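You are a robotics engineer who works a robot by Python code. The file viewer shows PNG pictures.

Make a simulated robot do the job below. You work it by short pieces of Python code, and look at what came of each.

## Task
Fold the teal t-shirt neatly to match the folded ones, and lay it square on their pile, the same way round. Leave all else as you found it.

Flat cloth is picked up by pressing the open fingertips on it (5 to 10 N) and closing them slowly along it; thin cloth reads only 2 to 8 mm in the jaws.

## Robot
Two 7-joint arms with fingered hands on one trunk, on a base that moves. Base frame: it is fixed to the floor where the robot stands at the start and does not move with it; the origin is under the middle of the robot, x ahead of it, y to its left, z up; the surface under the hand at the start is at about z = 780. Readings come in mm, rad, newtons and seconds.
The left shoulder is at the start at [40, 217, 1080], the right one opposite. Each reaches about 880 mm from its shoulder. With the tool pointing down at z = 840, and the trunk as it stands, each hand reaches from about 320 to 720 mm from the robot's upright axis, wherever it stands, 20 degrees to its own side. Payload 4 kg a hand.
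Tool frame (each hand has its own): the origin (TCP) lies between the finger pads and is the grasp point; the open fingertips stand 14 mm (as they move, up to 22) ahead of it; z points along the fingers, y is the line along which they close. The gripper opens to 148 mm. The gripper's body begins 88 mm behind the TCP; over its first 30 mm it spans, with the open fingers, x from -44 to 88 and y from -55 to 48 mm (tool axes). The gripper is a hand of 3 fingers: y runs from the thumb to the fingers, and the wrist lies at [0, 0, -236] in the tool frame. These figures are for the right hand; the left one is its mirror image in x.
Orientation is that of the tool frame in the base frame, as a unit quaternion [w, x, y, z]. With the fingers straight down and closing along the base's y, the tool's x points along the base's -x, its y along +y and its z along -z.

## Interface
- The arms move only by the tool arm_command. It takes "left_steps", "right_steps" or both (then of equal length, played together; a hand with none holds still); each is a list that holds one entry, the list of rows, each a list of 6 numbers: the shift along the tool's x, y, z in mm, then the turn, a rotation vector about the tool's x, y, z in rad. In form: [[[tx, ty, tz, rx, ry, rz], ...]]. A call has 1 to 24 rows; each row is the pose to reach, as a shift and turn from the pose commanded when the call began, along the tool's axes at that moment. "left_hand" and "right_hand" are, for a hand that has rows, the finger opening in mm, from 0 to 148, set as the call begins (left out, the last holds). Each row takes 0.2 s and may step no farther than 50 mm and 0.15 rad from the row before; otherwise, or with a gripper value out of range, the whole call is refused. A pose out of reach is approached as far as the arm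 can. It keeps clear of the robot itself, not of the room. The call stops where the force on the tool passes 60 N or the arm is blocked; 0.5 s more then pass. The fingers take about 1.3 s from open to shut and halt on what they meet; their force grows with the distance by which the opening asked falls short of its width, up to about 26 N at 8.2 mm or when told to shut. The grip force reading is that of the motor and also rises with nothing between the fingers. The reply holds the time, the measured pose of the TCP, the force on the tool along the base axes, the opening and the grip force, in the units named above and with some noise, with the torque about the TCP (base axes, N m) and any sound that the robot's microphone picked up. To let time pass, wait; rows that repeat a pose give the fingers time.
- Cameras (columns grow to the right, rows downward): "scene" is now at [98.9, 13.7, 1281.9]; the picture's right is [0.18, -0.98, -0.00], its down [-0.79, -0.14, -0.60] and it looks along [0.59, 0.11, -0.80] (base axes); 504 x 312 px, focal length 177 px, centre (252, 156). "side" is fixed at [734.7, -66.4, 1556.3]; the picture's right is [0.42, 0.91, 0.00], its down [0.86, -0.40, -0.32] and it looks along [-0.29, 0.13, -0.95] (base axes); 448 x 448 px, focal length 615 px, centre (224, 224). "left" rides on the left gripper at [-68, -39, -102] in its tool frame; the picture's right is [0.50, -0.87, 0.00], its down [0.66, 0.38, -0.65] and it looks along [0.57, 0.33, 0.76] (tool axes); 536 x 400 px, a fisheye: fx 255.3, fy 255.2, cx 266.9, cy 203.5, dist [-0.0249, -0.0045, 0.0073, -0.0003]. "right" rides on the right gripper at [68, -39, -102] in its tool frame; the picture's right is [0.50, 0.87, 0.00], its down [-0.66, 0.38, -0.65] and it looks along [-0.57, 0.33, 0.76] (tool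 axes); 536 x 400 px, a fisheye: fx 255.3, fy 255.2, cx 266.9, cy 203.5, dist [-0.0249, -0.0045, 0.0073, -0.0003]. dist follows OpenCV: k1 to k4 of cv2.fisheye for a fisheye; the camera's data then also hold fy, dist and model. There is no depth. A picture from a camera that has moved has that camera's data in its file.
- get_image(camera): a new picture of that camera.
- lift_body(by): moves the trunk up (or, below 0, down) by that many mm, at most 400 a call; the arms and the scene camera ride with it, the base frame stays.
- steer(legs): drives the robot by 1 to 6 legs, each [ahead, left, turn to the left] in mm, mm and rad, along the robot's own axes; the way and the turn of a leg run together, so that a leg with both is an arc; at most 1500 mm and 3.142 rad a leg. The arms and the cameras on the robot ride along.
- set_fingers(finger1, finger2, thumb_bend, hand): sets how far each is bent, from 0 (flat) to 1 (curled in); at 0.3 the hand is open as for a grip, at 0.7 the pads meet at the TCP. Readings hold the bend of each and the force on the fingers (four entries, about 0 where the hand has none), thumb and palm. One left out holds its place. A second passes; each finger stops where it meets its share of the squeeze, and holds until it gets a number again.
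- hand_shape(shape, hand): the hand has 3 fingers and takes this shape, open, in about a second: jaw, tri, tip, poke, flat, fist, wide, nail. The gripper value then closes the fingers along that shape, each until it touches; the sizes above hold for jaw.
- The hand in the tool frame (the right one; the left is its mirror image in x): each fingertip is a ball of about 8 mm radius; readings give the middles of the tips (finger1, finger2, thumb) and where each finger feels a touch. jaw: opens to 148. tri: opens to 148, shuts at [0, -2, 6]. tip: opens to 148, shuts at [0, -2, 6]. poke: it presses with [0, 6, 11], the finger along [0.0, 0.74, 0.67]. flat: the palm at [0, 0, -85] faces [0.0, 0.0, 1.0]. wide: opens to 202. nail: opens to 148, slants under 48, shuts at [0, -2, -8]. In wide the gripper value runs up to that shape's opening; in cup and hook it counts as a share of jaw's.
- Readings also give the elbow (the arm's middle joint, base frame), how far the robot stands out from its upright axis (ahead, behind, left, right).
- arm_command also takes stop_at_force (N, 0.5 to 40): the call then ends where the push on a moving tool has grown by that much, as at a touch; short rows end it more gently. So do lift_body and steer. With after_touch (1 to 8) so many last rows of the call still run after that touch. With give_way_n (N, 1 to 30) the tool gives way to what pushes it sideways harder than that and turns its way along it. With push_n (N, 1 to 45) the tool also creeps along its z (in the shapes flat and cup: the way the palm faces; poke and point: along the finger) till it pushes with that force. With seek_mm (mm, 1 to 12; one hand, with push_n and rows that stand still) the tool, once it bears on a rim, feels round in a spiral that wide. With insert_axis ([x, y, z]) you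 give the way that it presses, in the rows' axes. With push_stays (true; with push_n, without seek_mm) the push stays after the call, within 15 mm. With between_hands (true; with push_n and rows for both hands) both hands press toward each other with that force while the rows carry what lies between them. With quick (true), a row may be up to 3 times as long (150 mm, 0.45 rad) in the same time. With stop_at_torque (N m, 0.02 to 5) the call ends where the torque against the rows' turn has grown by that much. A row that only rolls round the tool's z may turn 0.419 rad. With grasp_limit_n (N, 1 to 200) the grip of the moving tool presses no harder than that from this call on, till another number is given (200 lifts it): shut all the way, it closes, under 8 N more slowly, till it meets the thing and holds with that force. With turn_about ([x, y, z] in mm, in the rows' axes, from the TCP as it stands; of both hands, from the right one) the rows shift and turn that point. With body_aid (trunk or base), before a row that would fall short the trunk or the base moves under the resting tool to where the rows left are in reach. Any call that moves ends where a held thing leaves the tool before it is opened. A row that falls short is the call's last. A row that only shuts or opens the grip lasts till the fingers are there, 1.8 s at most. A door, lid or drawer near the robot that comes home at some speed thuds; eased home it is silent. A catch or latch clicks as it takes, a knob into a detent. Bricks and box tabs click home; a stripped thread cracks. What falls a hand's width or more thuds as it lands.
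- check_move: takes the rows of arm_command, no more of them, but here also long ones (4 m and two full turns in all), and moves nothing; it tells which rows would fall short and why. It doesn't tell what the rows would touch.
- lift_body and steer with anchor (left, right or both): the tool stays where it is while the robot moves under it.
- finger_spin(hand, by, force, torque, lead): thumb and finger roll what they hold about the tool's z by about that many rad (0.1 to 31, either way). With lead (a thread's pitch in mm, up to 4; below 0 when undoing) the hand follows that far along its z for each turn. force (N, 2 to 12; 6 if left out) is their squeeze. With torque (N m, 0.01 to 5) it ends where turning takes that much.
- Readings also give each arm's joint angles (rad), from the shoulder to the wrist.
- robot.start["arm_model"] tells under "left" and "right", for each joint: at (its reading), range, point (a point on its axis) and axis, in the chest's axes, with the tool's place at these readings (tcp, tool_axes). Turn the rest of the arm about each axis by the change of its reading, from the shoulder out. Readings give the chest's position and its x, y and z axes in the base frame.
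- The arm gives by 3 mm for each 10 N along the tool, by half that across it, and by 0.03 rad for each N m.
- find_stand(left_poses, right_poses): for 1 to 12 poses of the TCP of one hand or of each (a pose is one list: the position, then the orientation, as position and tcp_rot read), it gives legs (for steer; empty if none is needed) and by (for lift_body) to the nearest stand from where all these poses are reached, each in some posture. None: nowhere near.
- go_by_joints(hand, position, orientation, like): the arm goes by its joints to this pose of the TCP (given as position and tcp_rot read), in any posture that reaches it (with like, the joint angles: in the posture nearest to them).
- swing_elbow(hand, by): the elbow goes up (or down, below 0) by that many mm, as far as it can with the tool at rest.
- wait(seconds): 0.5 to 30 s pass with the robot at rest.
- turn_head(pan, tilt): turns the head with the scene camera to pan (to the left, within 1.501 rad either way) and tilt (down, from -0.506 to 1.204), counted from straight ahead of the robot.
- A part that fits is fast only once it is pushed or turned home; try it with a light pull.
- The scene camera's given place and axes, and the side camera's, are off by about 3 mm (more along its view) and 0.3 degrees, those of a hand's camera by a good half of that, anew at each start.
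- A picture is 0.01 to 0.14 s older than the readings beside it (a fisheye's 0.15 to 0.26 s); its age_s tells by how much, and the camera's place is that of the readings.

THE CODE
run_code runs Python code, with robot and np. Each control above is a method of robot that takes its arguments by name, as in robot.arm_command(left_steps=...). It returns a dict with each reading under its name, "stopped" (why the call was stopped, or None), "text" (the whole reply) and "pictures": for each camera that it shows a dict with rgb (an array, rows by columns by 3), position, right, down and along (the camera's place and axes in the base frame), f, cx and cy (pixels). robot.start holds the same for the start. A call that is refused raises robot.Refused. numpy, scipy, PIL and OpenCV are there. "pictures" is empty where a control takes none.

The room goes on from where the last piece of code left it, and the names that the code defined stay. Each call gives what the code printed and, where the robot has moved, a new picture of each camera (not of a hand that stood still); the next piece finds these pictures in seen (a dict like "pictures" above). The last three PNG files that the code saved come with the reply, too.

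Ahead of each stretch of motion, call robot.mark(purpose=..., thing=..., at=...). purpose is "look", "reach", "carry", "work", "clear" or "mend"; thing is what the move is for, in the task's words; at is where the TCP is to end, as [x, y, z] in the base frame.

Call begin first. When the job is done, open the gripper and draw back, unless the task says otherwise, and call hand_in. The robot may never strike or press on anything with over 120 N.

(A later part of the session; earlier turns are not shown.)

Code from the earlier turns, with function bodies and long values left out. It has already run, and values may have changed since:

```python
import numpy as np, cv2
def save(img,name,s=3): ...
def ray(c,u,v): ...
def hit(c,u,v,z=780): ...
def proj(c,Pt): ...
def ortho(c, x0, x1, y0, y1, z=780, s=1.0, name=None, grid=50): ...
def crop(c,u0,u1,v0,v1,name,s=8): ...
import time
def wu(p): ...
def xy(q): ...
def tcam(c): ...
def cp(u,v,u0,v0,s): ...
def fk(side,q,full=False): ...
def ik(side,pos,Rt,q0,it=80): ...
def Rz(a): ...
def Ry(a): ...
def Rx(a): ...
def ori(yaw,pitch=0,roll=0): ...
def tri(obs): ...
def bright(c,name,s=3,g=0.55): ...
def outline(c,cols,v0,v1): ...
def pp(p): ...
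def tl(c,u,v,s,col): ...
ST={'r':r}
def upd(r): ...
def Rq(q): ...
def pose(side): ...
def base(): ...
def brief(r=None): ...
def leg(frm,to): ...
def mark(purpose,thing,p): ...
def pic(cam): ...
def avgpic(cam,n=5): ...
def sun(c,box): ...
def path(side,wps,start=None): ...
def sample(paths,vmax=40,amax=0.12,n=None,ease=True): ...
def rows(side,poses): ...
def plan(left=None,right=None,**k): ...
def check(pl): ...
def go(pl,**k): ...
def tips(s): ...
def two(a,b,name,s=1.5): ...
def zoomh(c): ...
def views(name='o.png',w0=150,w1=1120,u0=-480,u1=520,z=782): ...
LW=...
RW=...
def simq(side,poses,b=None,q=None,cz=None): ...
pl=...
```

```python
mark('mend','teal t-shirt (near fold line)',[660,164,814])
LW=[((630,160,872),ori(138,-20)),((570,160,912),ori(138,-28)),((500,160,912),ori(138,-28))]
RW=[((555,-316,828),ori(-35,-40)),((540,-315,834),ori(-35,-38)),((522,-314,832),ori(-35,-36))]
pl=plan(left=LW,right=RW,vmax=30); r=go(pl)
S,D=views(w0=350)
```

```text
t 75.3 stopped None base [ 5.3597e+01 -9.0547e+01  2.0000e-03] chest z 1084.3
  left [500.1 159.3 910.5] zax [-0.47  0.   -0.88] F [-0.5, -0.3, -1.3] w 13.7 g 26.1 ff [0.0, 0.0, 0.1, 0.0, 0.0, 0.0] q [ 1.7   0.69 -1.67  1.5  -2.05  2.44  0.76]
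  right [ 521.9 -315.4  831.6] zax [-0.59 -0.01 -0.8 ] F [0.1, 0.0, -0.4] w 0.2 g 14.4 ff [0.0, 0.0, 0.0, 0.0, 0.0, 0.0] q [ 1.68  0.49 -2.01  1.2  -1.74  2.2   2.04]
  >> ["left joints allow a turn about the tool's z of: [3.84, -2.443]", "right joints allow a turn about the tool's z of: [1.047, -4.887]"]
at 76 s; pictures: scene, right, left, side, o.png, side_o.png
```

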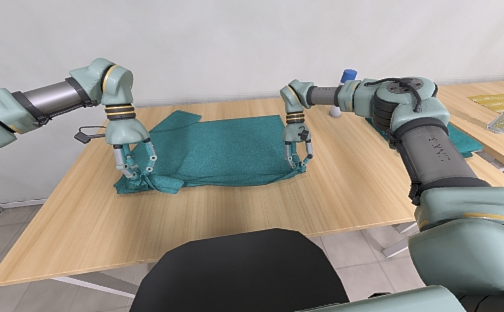

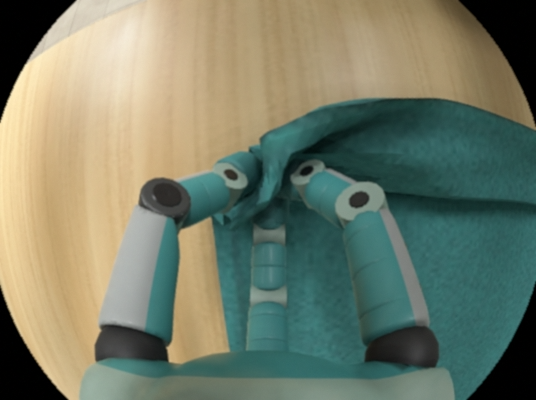

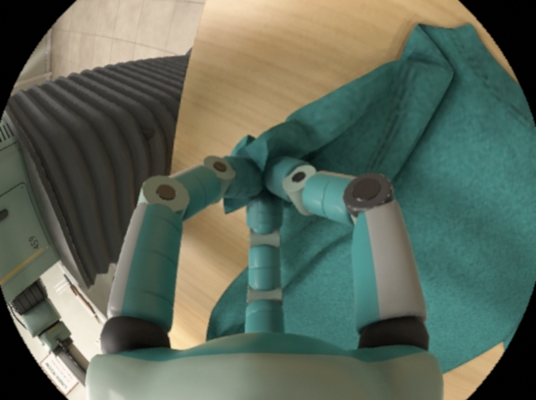

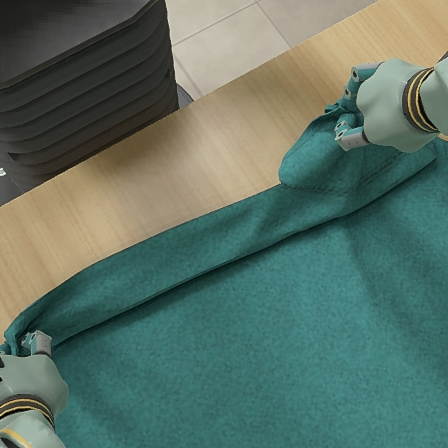

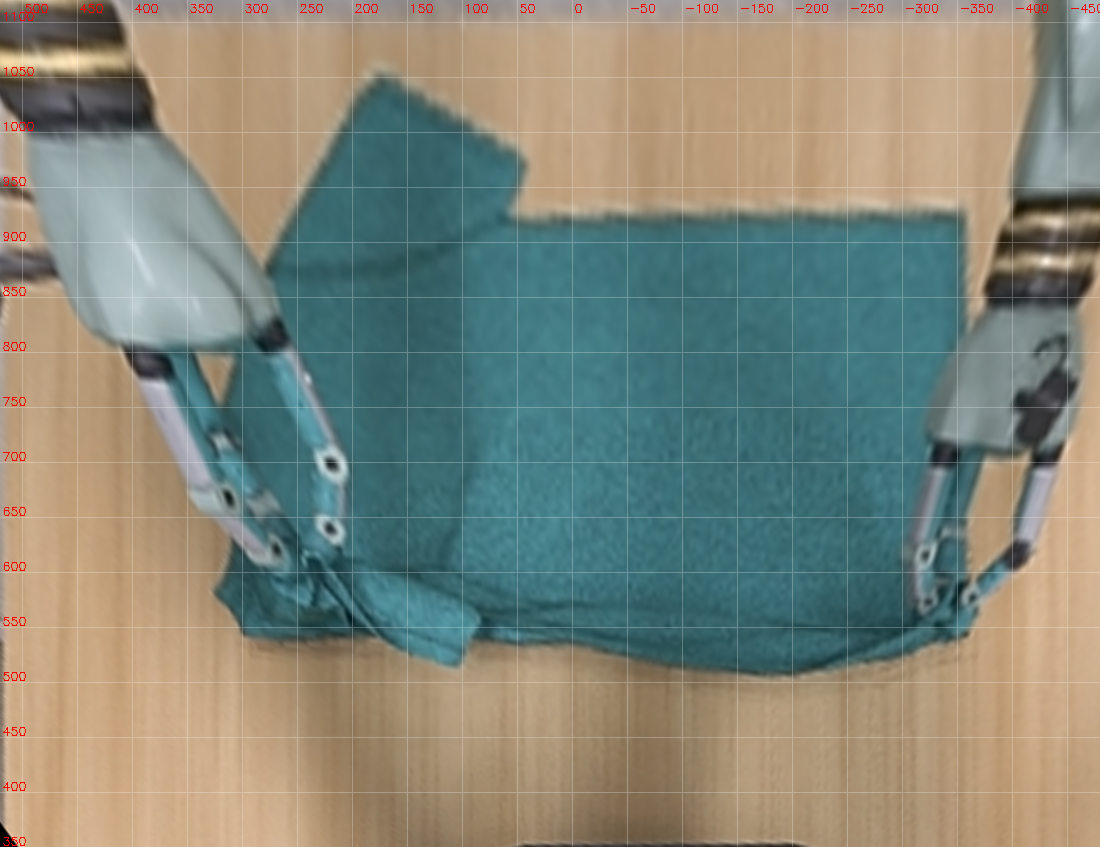

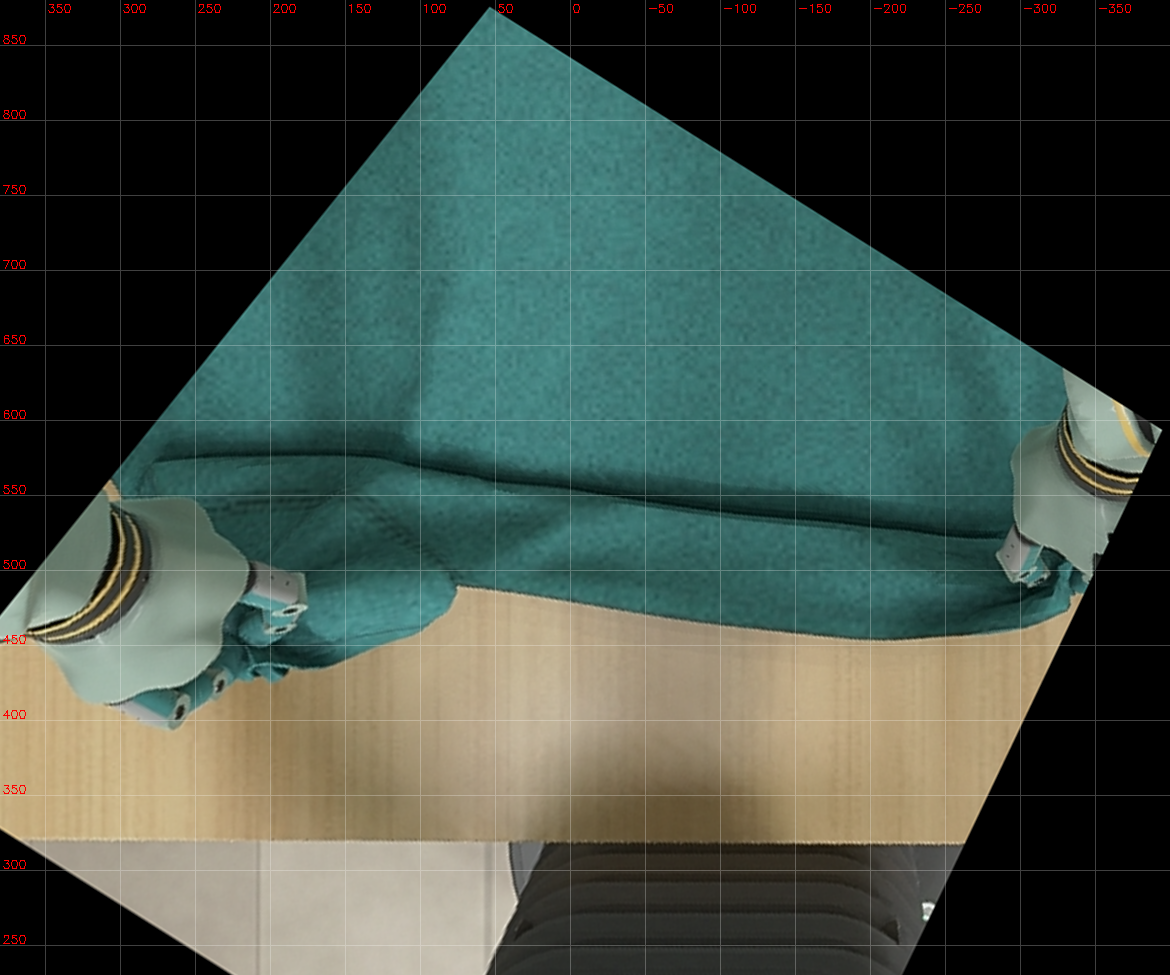

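```python
pl=plan(left=[((460,158,912),ori(138,-18)),((418,156,898),ori(138,-8))],right=[((508,-314,832),ori(-32,-28)),((494,-314,828),ori(-30,-22))],vmax=25); check(pl); r=go(pl)
S,D=views(w0=350)
```

```text
6 rows: every row is in reach
left fingertips at the last pose, as now bent (base frame): [[385.0, 209.0, 897.0], [398.0, 201.0, 895.0], [399.0, 217.0, 895.0]]
right fingertips at the last pose, as now bent (base frame): [[525.0, -241.0, 825.0], [534.0, -245.0, 821.0], [523.0, -258.0, 824.0]]
t 81.4 stopped None base [ 5.3696e+01 -9.0560e+01  2.0000e-03] chest z 1083.2
  left [416.  156.9 899. ] zax [-0.14 -0.   -0.99] F [0.6, 0.0, 0.2] w 13.7 g 25.7 ff [0.0, 0.1, 0.0, 0.0, 0.0, 0.0] q [ 1.56  0.95 -1.37  2.18 -2.12  2.21  1.32]
  right [ 492.8 -314.   827.6] zax [-0.37  0.   -0.93] F [1.5, -0.2, 0.6] w 0.2 g 13.8 ff [0.1, 0.1, 0.0, 0.0, 0.0, 0.0] q [ 1.68  0.7  -1.84  1.66 -1.83  1.92  2.39]
  >> ["left joints allow a turn about the tool's z of: [4.363, -2.094]", "right joints allow a turn about the tool's z of: [0.698, -5.411]"]
at 83 s; pictures: scene, right, left, side, o.png, side_o.png
```

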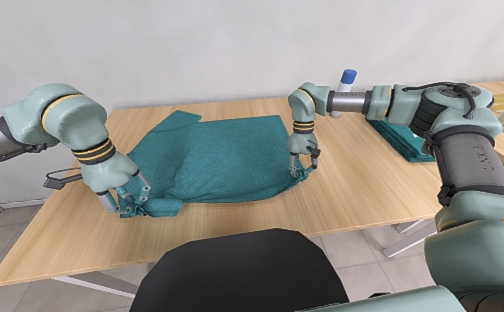

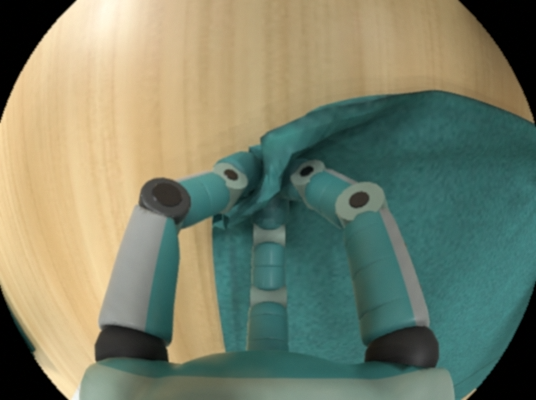

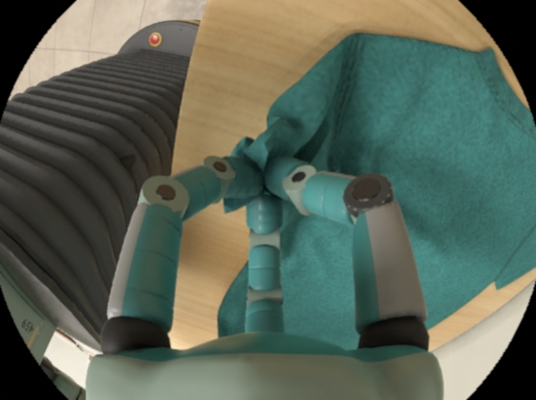

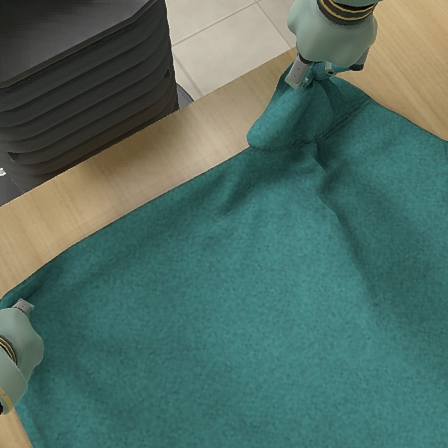

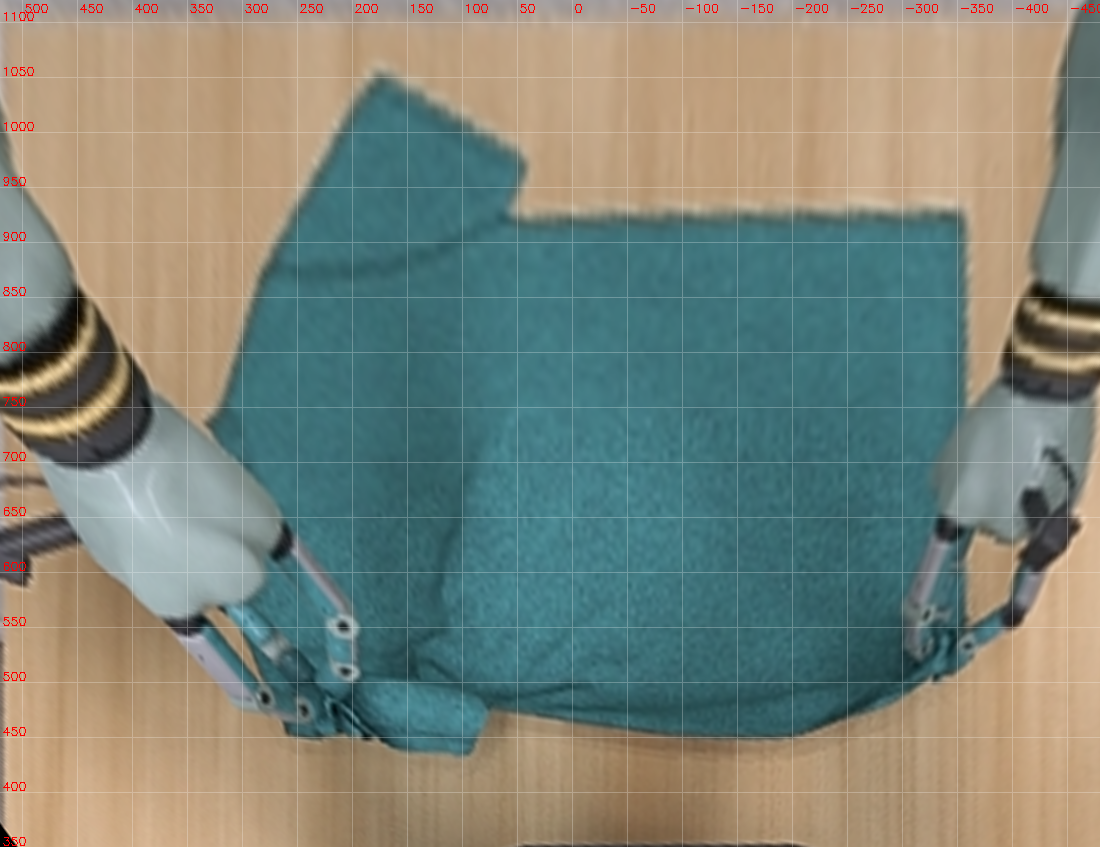

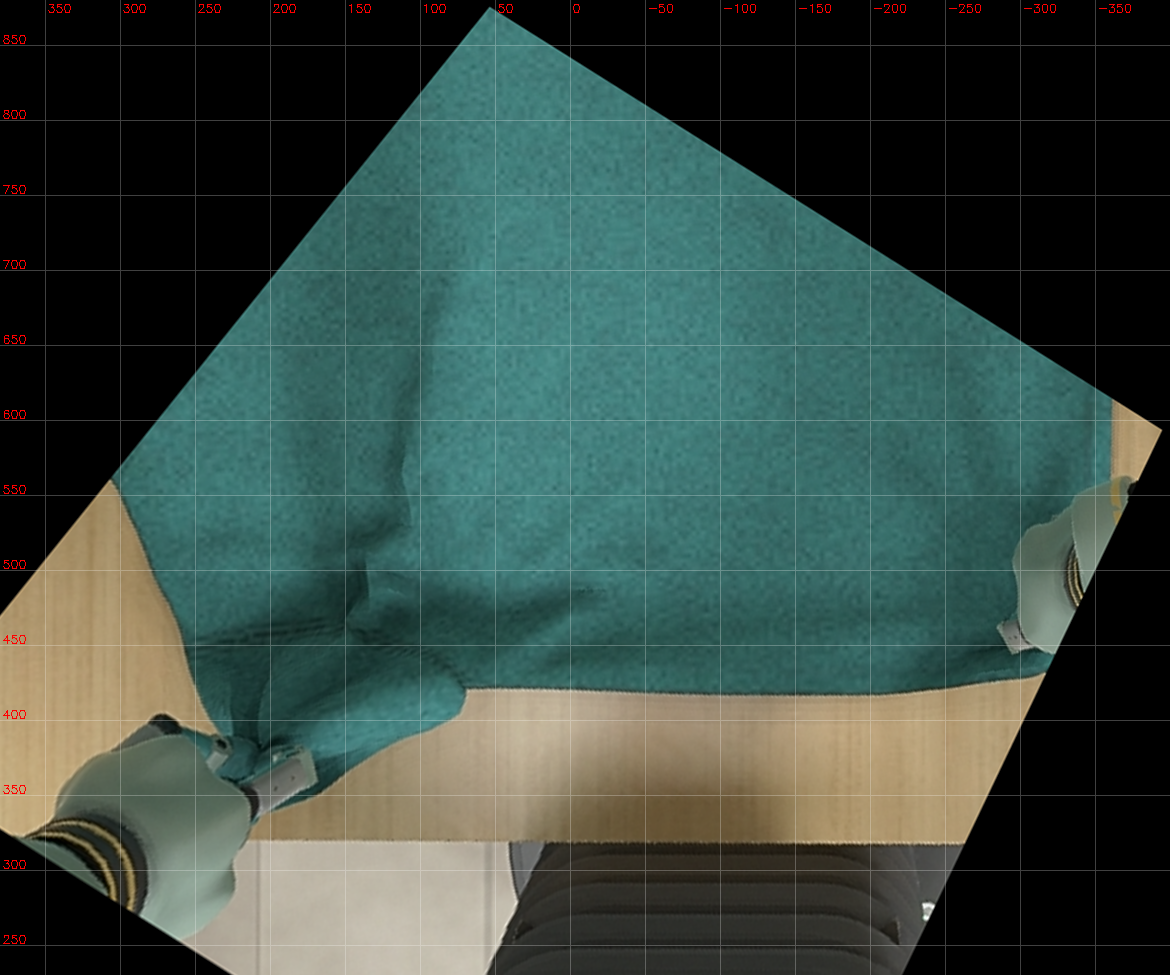

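```python
LW=[((465,158,908),ori(138,-24)),((520,160,910),ori(138,-34)),((585,162,895),ori(138,-27)),((632,164,860),ori(138,-19)),((655,165,822),ori(138,-16))]
RW=[((508,-314,832),ori(-33,-36)),((524,-314,833),ori(-35,-48)),((542,-315,830),ori(-35,-48)),((555,-315,824),ori(-35,-44)),((562,-315,816),ori(-35,-41))]
pl=plan(left=LW,right=RW,vmax=28,amax=0.11); check(pl); r=go(pl)
S,D=views(w0=350)
```

```text
13 rows: every row is in reach
left fingertips at the last pose, as now bent (base frame): [[621.0, 248.0, 821.0], [633.0, 239.0, 818.0], [634.0, 255.0, 817.0]]
right fingertips at the last pose, as now bent (base frame): [[593.0, -233.0, 814.0], [600.0, -238.0, 808.0], [590.0, -250.0, 816.0]]
t 89.9 stopped None base [ 5.3597e+01 -9.0547e+01  2.0000e-03] chest z 1084.0
  left [657.4 164.4 820.5] zax [-0.27 -0.   -0.96] F [-0.8, -0.6, 0.2] w 13.6 g 26.5 ff [0.1, 0.0, 0.1, 0.0, 0.1, 0.1] q [ 1.57  0.35 -1.76  0.68 -2.06  2.12  0.44]
  right [ 561.4 -315.9  817.4] zax [-0.66 -0.   -0.75] F [-0.7, 0.0, 0.1] w 0.1 g 13.9 ff [0.0, 0.0, 0.1, 0.1, 0.0, 0.1] q [ 1.62  0.26 -2.22  0.7  -1.73  2.42  1.58]
  >> ["left joints allow a turn about the tool's z of: [3.316, -2.793]", "right joints allow a turn about the tool's z of: [1.396, -4.538]"]
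at 90 s; pictures: scene, right, left, side, o.png, side_o.png
```

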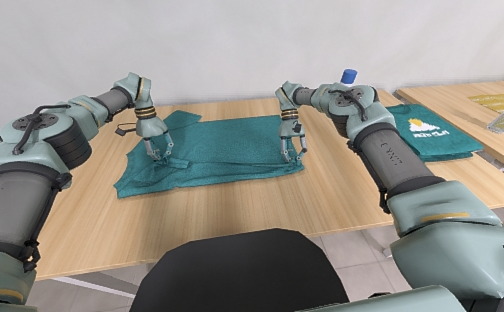

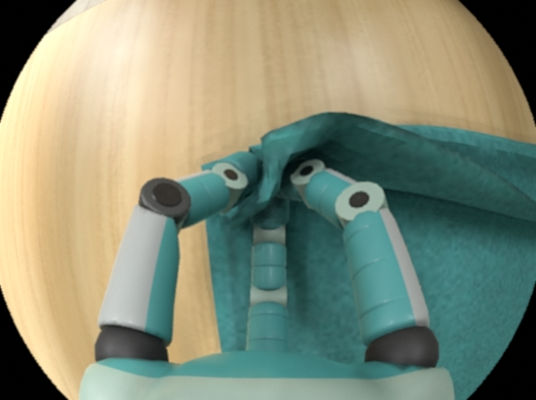

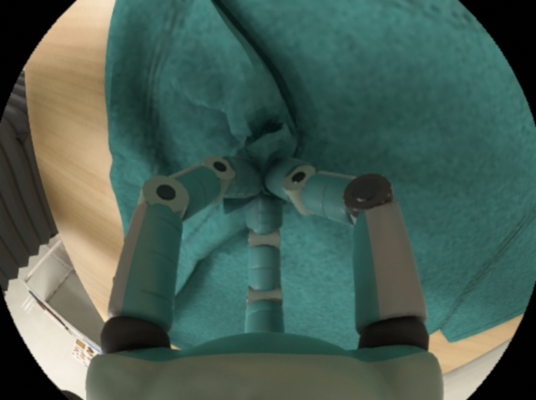

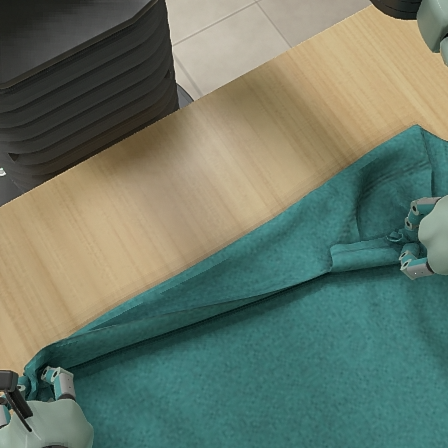

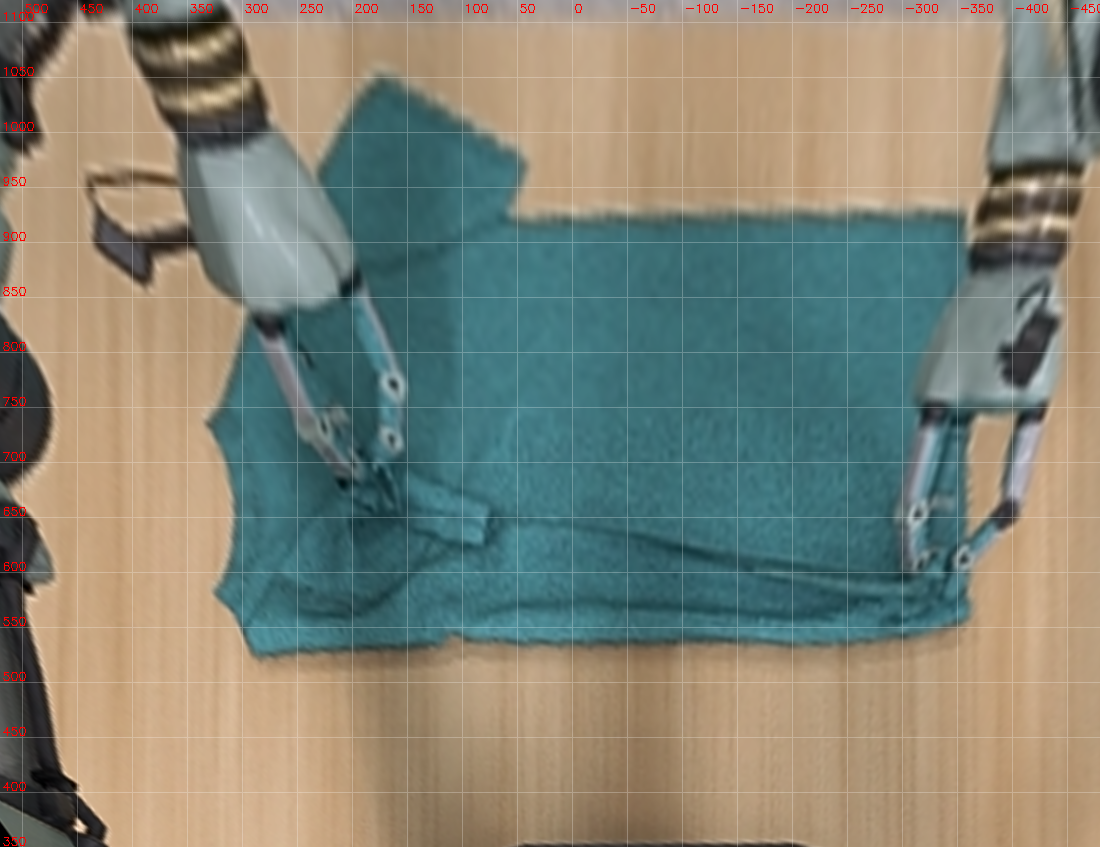

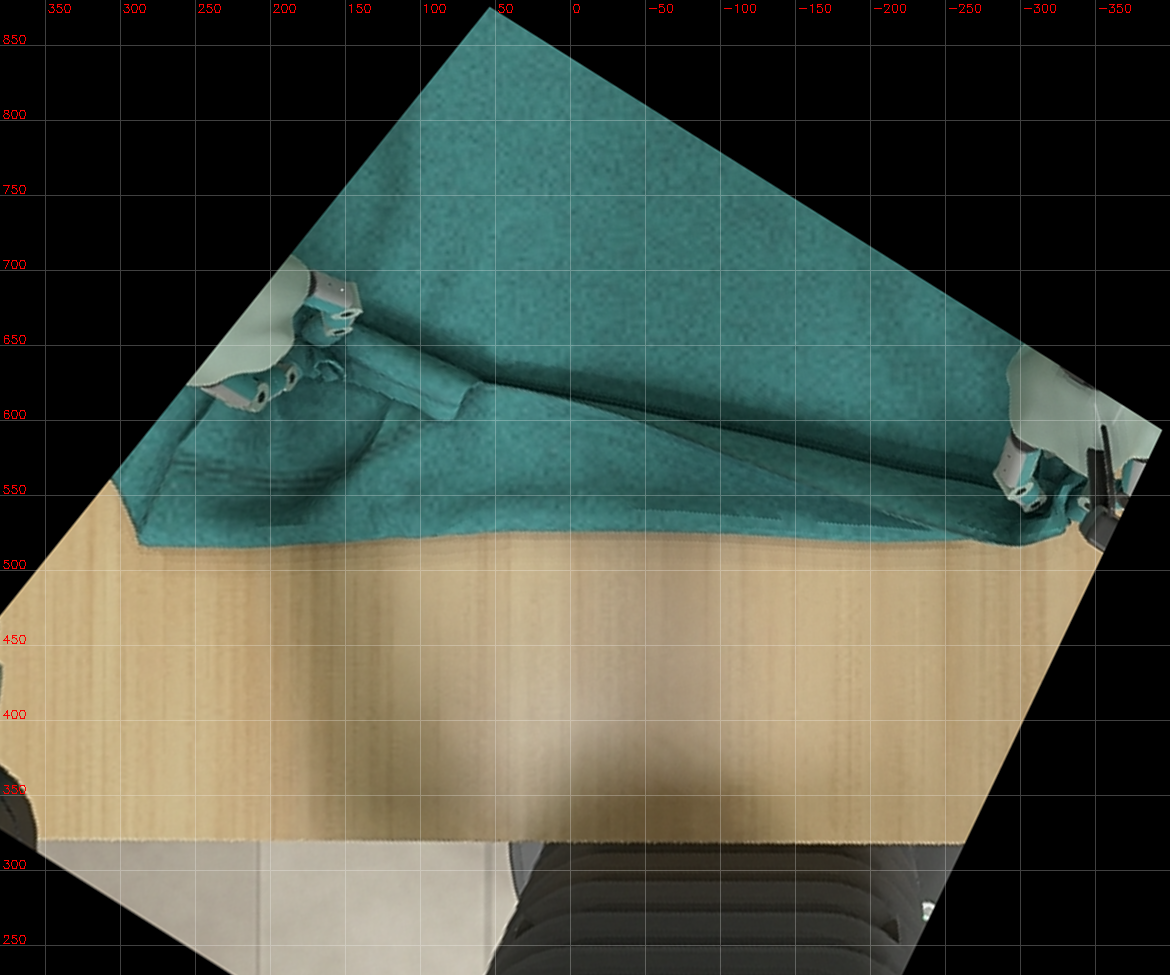

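```python
mark('clear','teal t-shirt (near flap)',[725,160,830])
pl=plan(left=[((664,163,815),ori(138,-14))],right=[((570,-318,815),ori(-35,-36))],n=3,ease=False); go(pl)
r=upd(robot.arm_command(left_steps=[[[0]*6]*3],right_steps=[[[0]*6]*3],left_hand=30,right_hand=26)); brief()
print(tips('left').round(0),tips('right').round(0))
S,D=views(w0=350)
```

```text
t 91.4 stopped None base [ 5.3597e+01 -9.0547e+01  2.0000e-03] chest z 1084.0
  left [664.2 161.7 815.6] zax [-0.25  0.   -0.97] F [-0.4, 0.4, -0.3] w 13.6 g 26.0 ff [0.0, 0.1, 0.0, 0.1, 0.0, 0.1] q [ 1.57  0.35 -1.74  0.68 -2.07  2.08  0.46]
  right [ 569.6 -317.1  814.4] zax [-0.59  0.   -0.81] F [-0.3, -0.1, 1.4] w 0.1 g 14.1 ff [0.0, 0.1, 0.0, 0.0, 0.0, 0.0] q [ 1.63  0.32 -2.13  0.81 -1.72  2.28  1.74]
  >> ["left joints allow a turn about the tool's z of: [3.491, -2.793]", "right joints allow a turn about the tool's z of: [1.222, -4.712]"]
t 94.5 stopped None base [ 5.3597e+01 -9.0547e+01  2.0000e-03] chest z 1084.0
  left [664.3 161.7 815.7] zax [-0.25  0.   -0.97] F [0.0, 0.4, 0.8] w 31.1 g 0.2 ff [0.1, 0.0, 0.0, 0.1, 0.0, 0.1] q [ 1.57  0.35 -1.74  0.68 -2.07  2.08  0.46]
  right [ 570.8 -316.4  814.8] zax [-0.59  0.   -0.81] F [0.1, 0.5, -0.5] w 20.9 g 0.9 ff [0.0, 0.0, 0.1, 0.0, 0.0, 0.0] q [ 1.63  0.32 -2.13  0.8  -1.72  2.28  1.74]
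  >> ["left joints allow a turn about the tool's z of: [3.491, -2.793]", "right joints allow a turn about the tool's z of: [1.222, -4.712]"]
[[641. 166. 815.]
 [670. 139. 809.]
 [678. 179. 806.]] [[ 560. -300.  815.]
 [ 582. -319.  801.]
 [ 559. -330.  816.]]
at 95 s; pictures: scene, right, left, side, o.png, side_o.png
```

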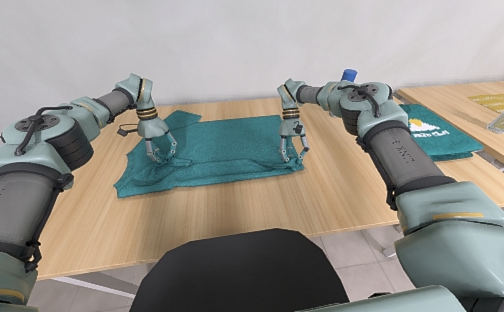

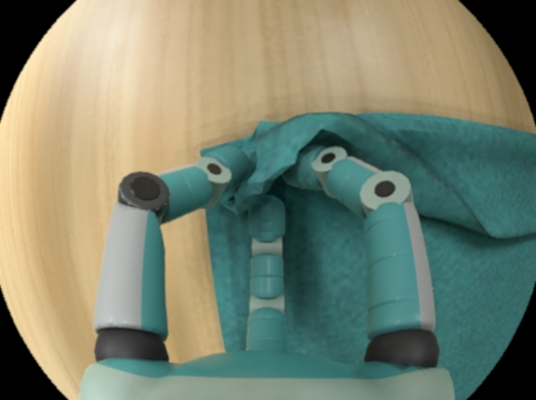

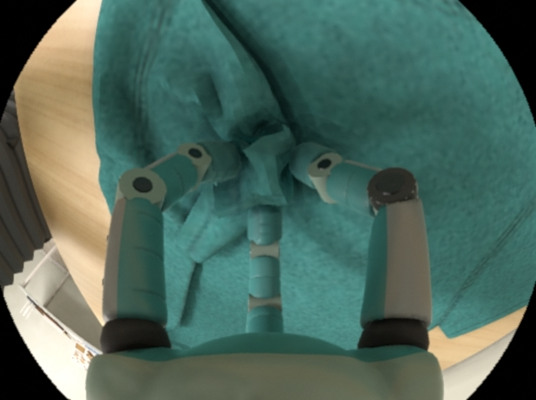

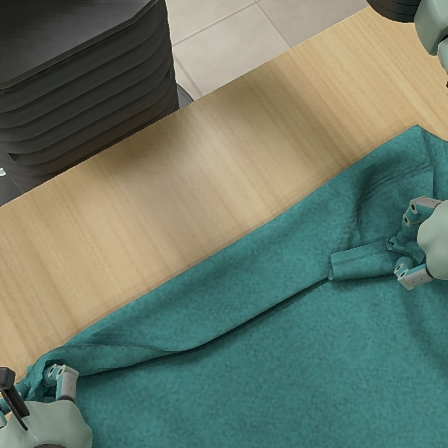

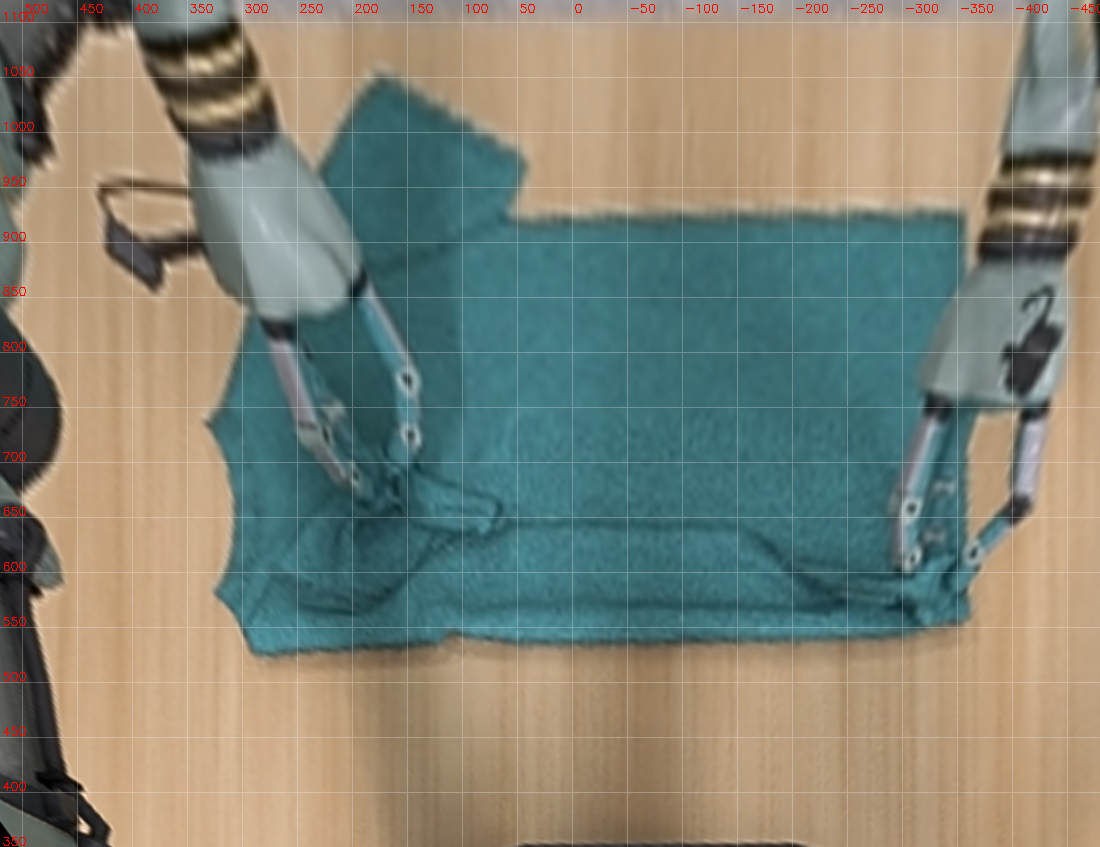

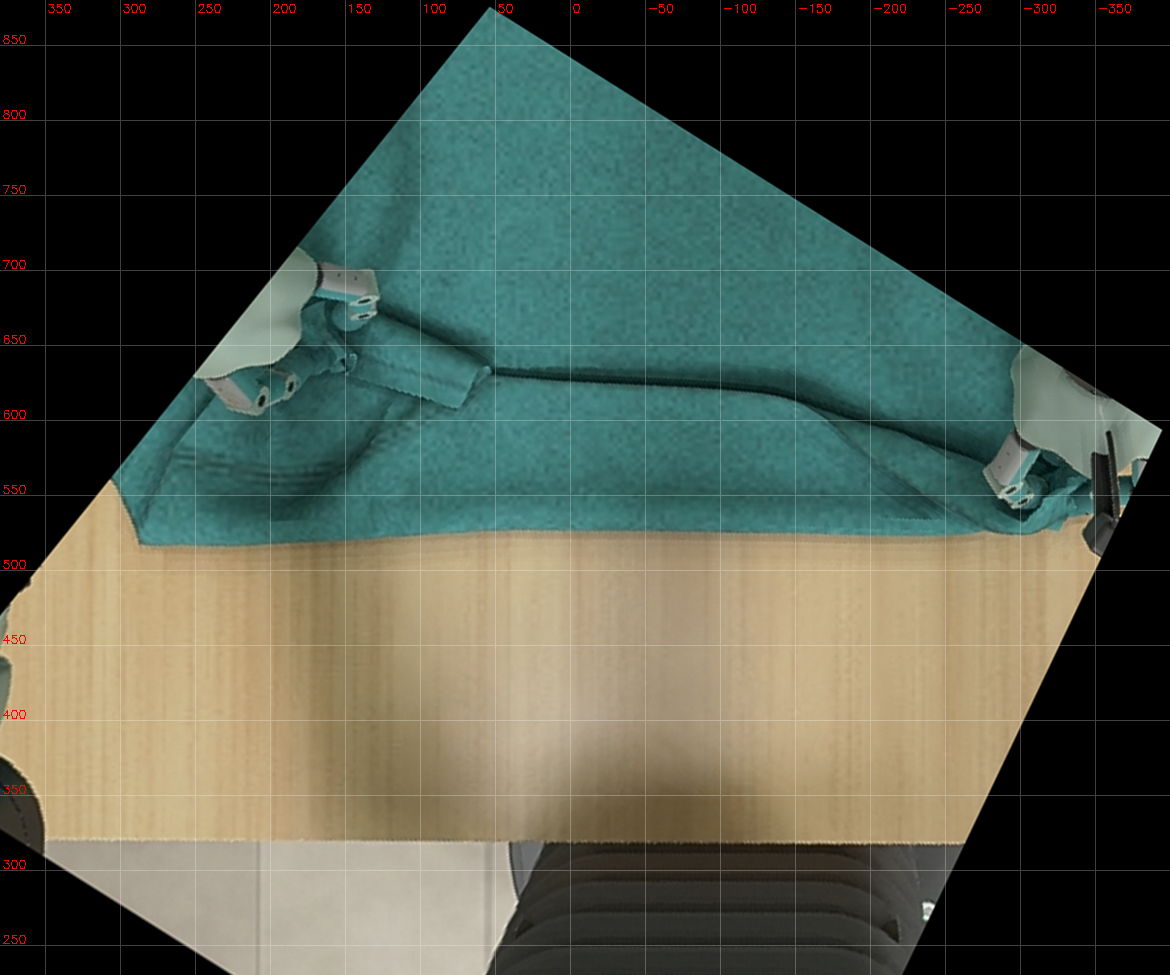

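```python
LW=[((695,160,812),ori(138,-6)),((732,156,812),ori(138,4)),((745,155,835),ori(138,10))]
RW=[((605,-324,812),ori(-35,-22)),((655,-335,810),ori(-35,-8)),((680,-338,835),ori(-35,0))]
pl=plan(left=LW,right=RW,vmax=16); check(pl); r=go(pl)
S,D=views(w0=350)
```

```text
10 rows: every row is in reach
left fingertips at the last pose, as now bent (base frame): [[696.0, 253.0, 826.0], [728.0, 230.0, 831.0], [732.0, 270.0, 832.0]]
right fingertips at the last pose, as now bent (base frame): [[708.0, -233.0, 829.0], [735.0, -248.0, 830.0], [710.0, -264.0, 829.0]]
t 97.2 stopped None base [ 5.3597e+01 -9.0547e+01  2.0000e-03] chest z 1083.9
  left [743.1 156.9 835.8] zax [ 0.18 -0.   -0.98] F [0.6, -0.4, 0.7] w 31.1 g 0.1 ff [0.1, 0.0, 0.1, 0.0, 0.1, 0.1] q [ 1.55  0.44 -1.57  0.91 -2.16  1.66  0.82]
  right [ 679.7 -338.7  834.7] zax [ 0.  0. -1.] F [-0.1, -1.1, -0.4] w 25.9 g 0.1 ff [0.0, 0.1, 0.1, 0.1, 0.1, 0.1] q [ 1.69  0.51 -1.88  1.1  -1.87  1.67  2.24]
  >> ["left joints allow a turn about the tool's z of: [3.84, -2.443]", "right joints allow a turn about the tool's z of: [0.873, -5.236]"]
at 97 s; pictures: scene, right, left, side, o.png, side_o.png
```

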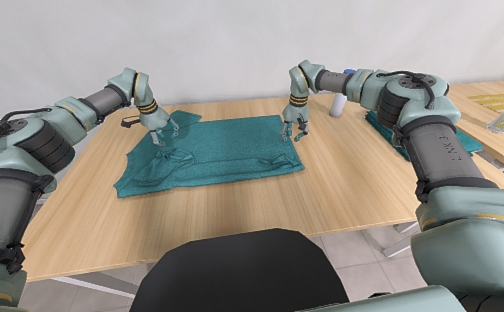

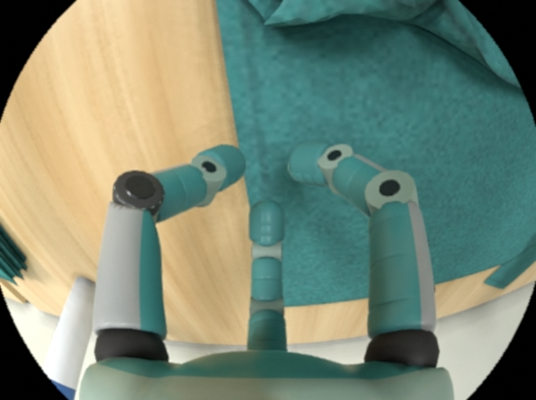

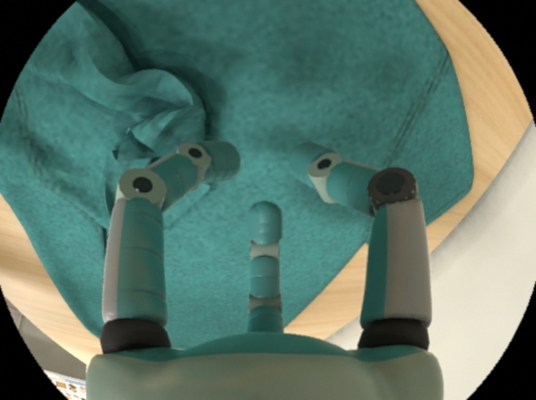

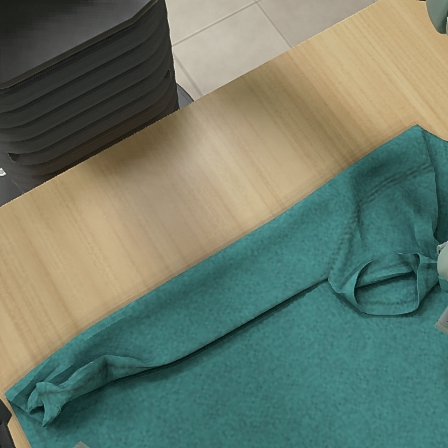

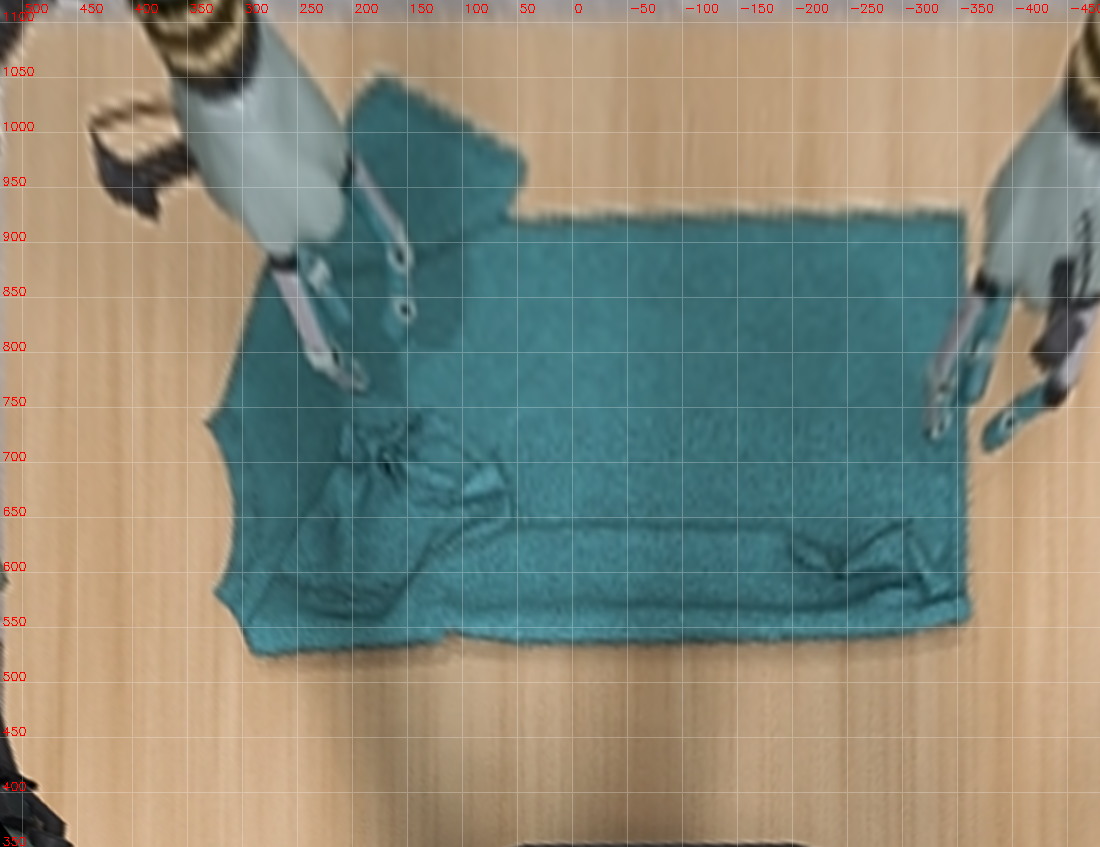

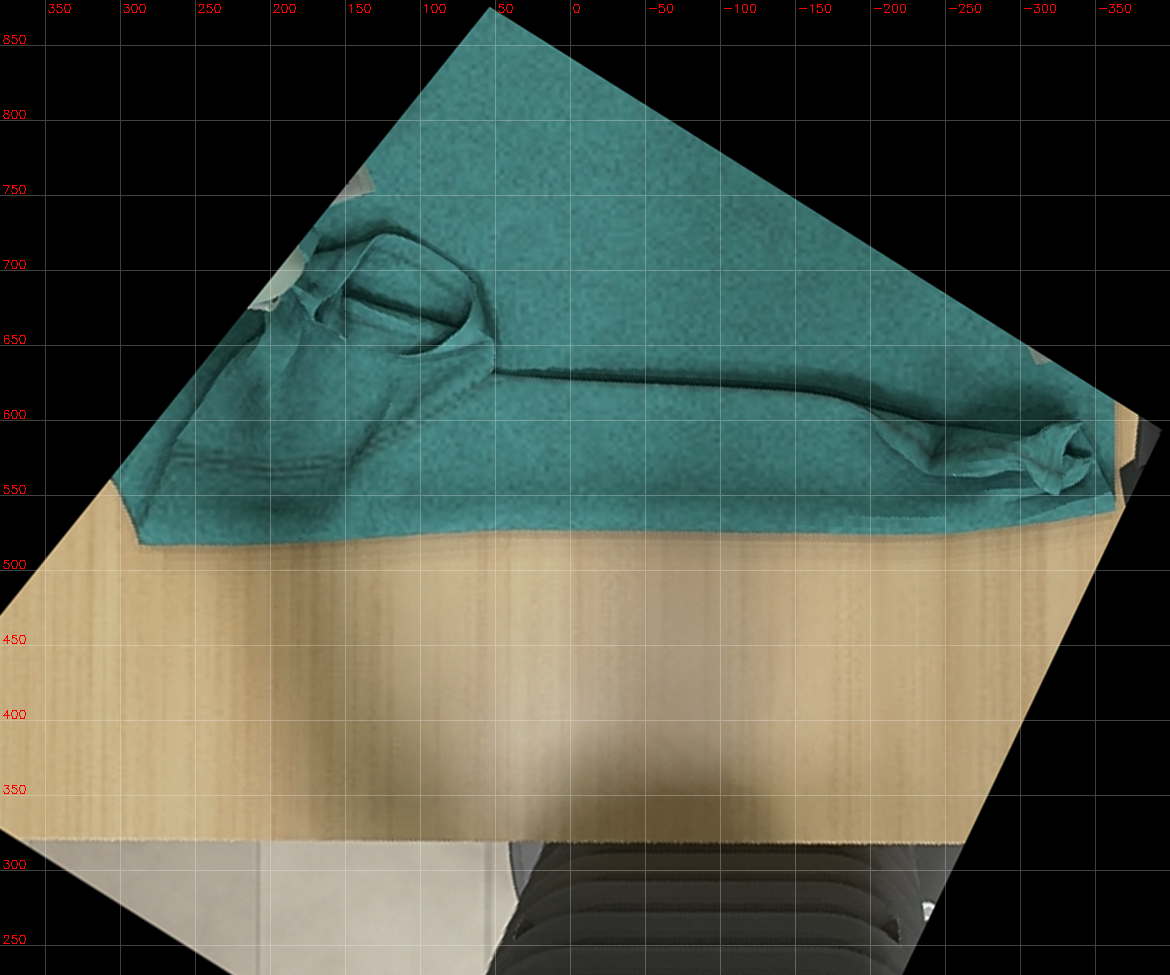

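```python
time.sleep(2)
D=avgpic('side',4); S=avgpic('scene',4); L=avgpic('left',3); Rr=avgpic('right',3)
a=np.asarray(D['rgb'])[320:448,0:170]; b=np.asarray(D['rgb'])[210:338,278:448]
save(np.hstack([a,b]),'c.png',4.5)
a=np.asarray(S['rgb'])[135:200,110:210]; b=np.asarray(S['rgb'])[125:190,220:320]
save(np.hstack([a,b]),'c2.png',7.5)
save(np.hstack([np.asarray(L['rgb'])[0:260,0:300],np.asarray(Rr['rgb'])[0:260,220:536]]),'c3.png',2.5)
```

```text
at 97 s; pictures: c.png, c2.png, c3.png
```

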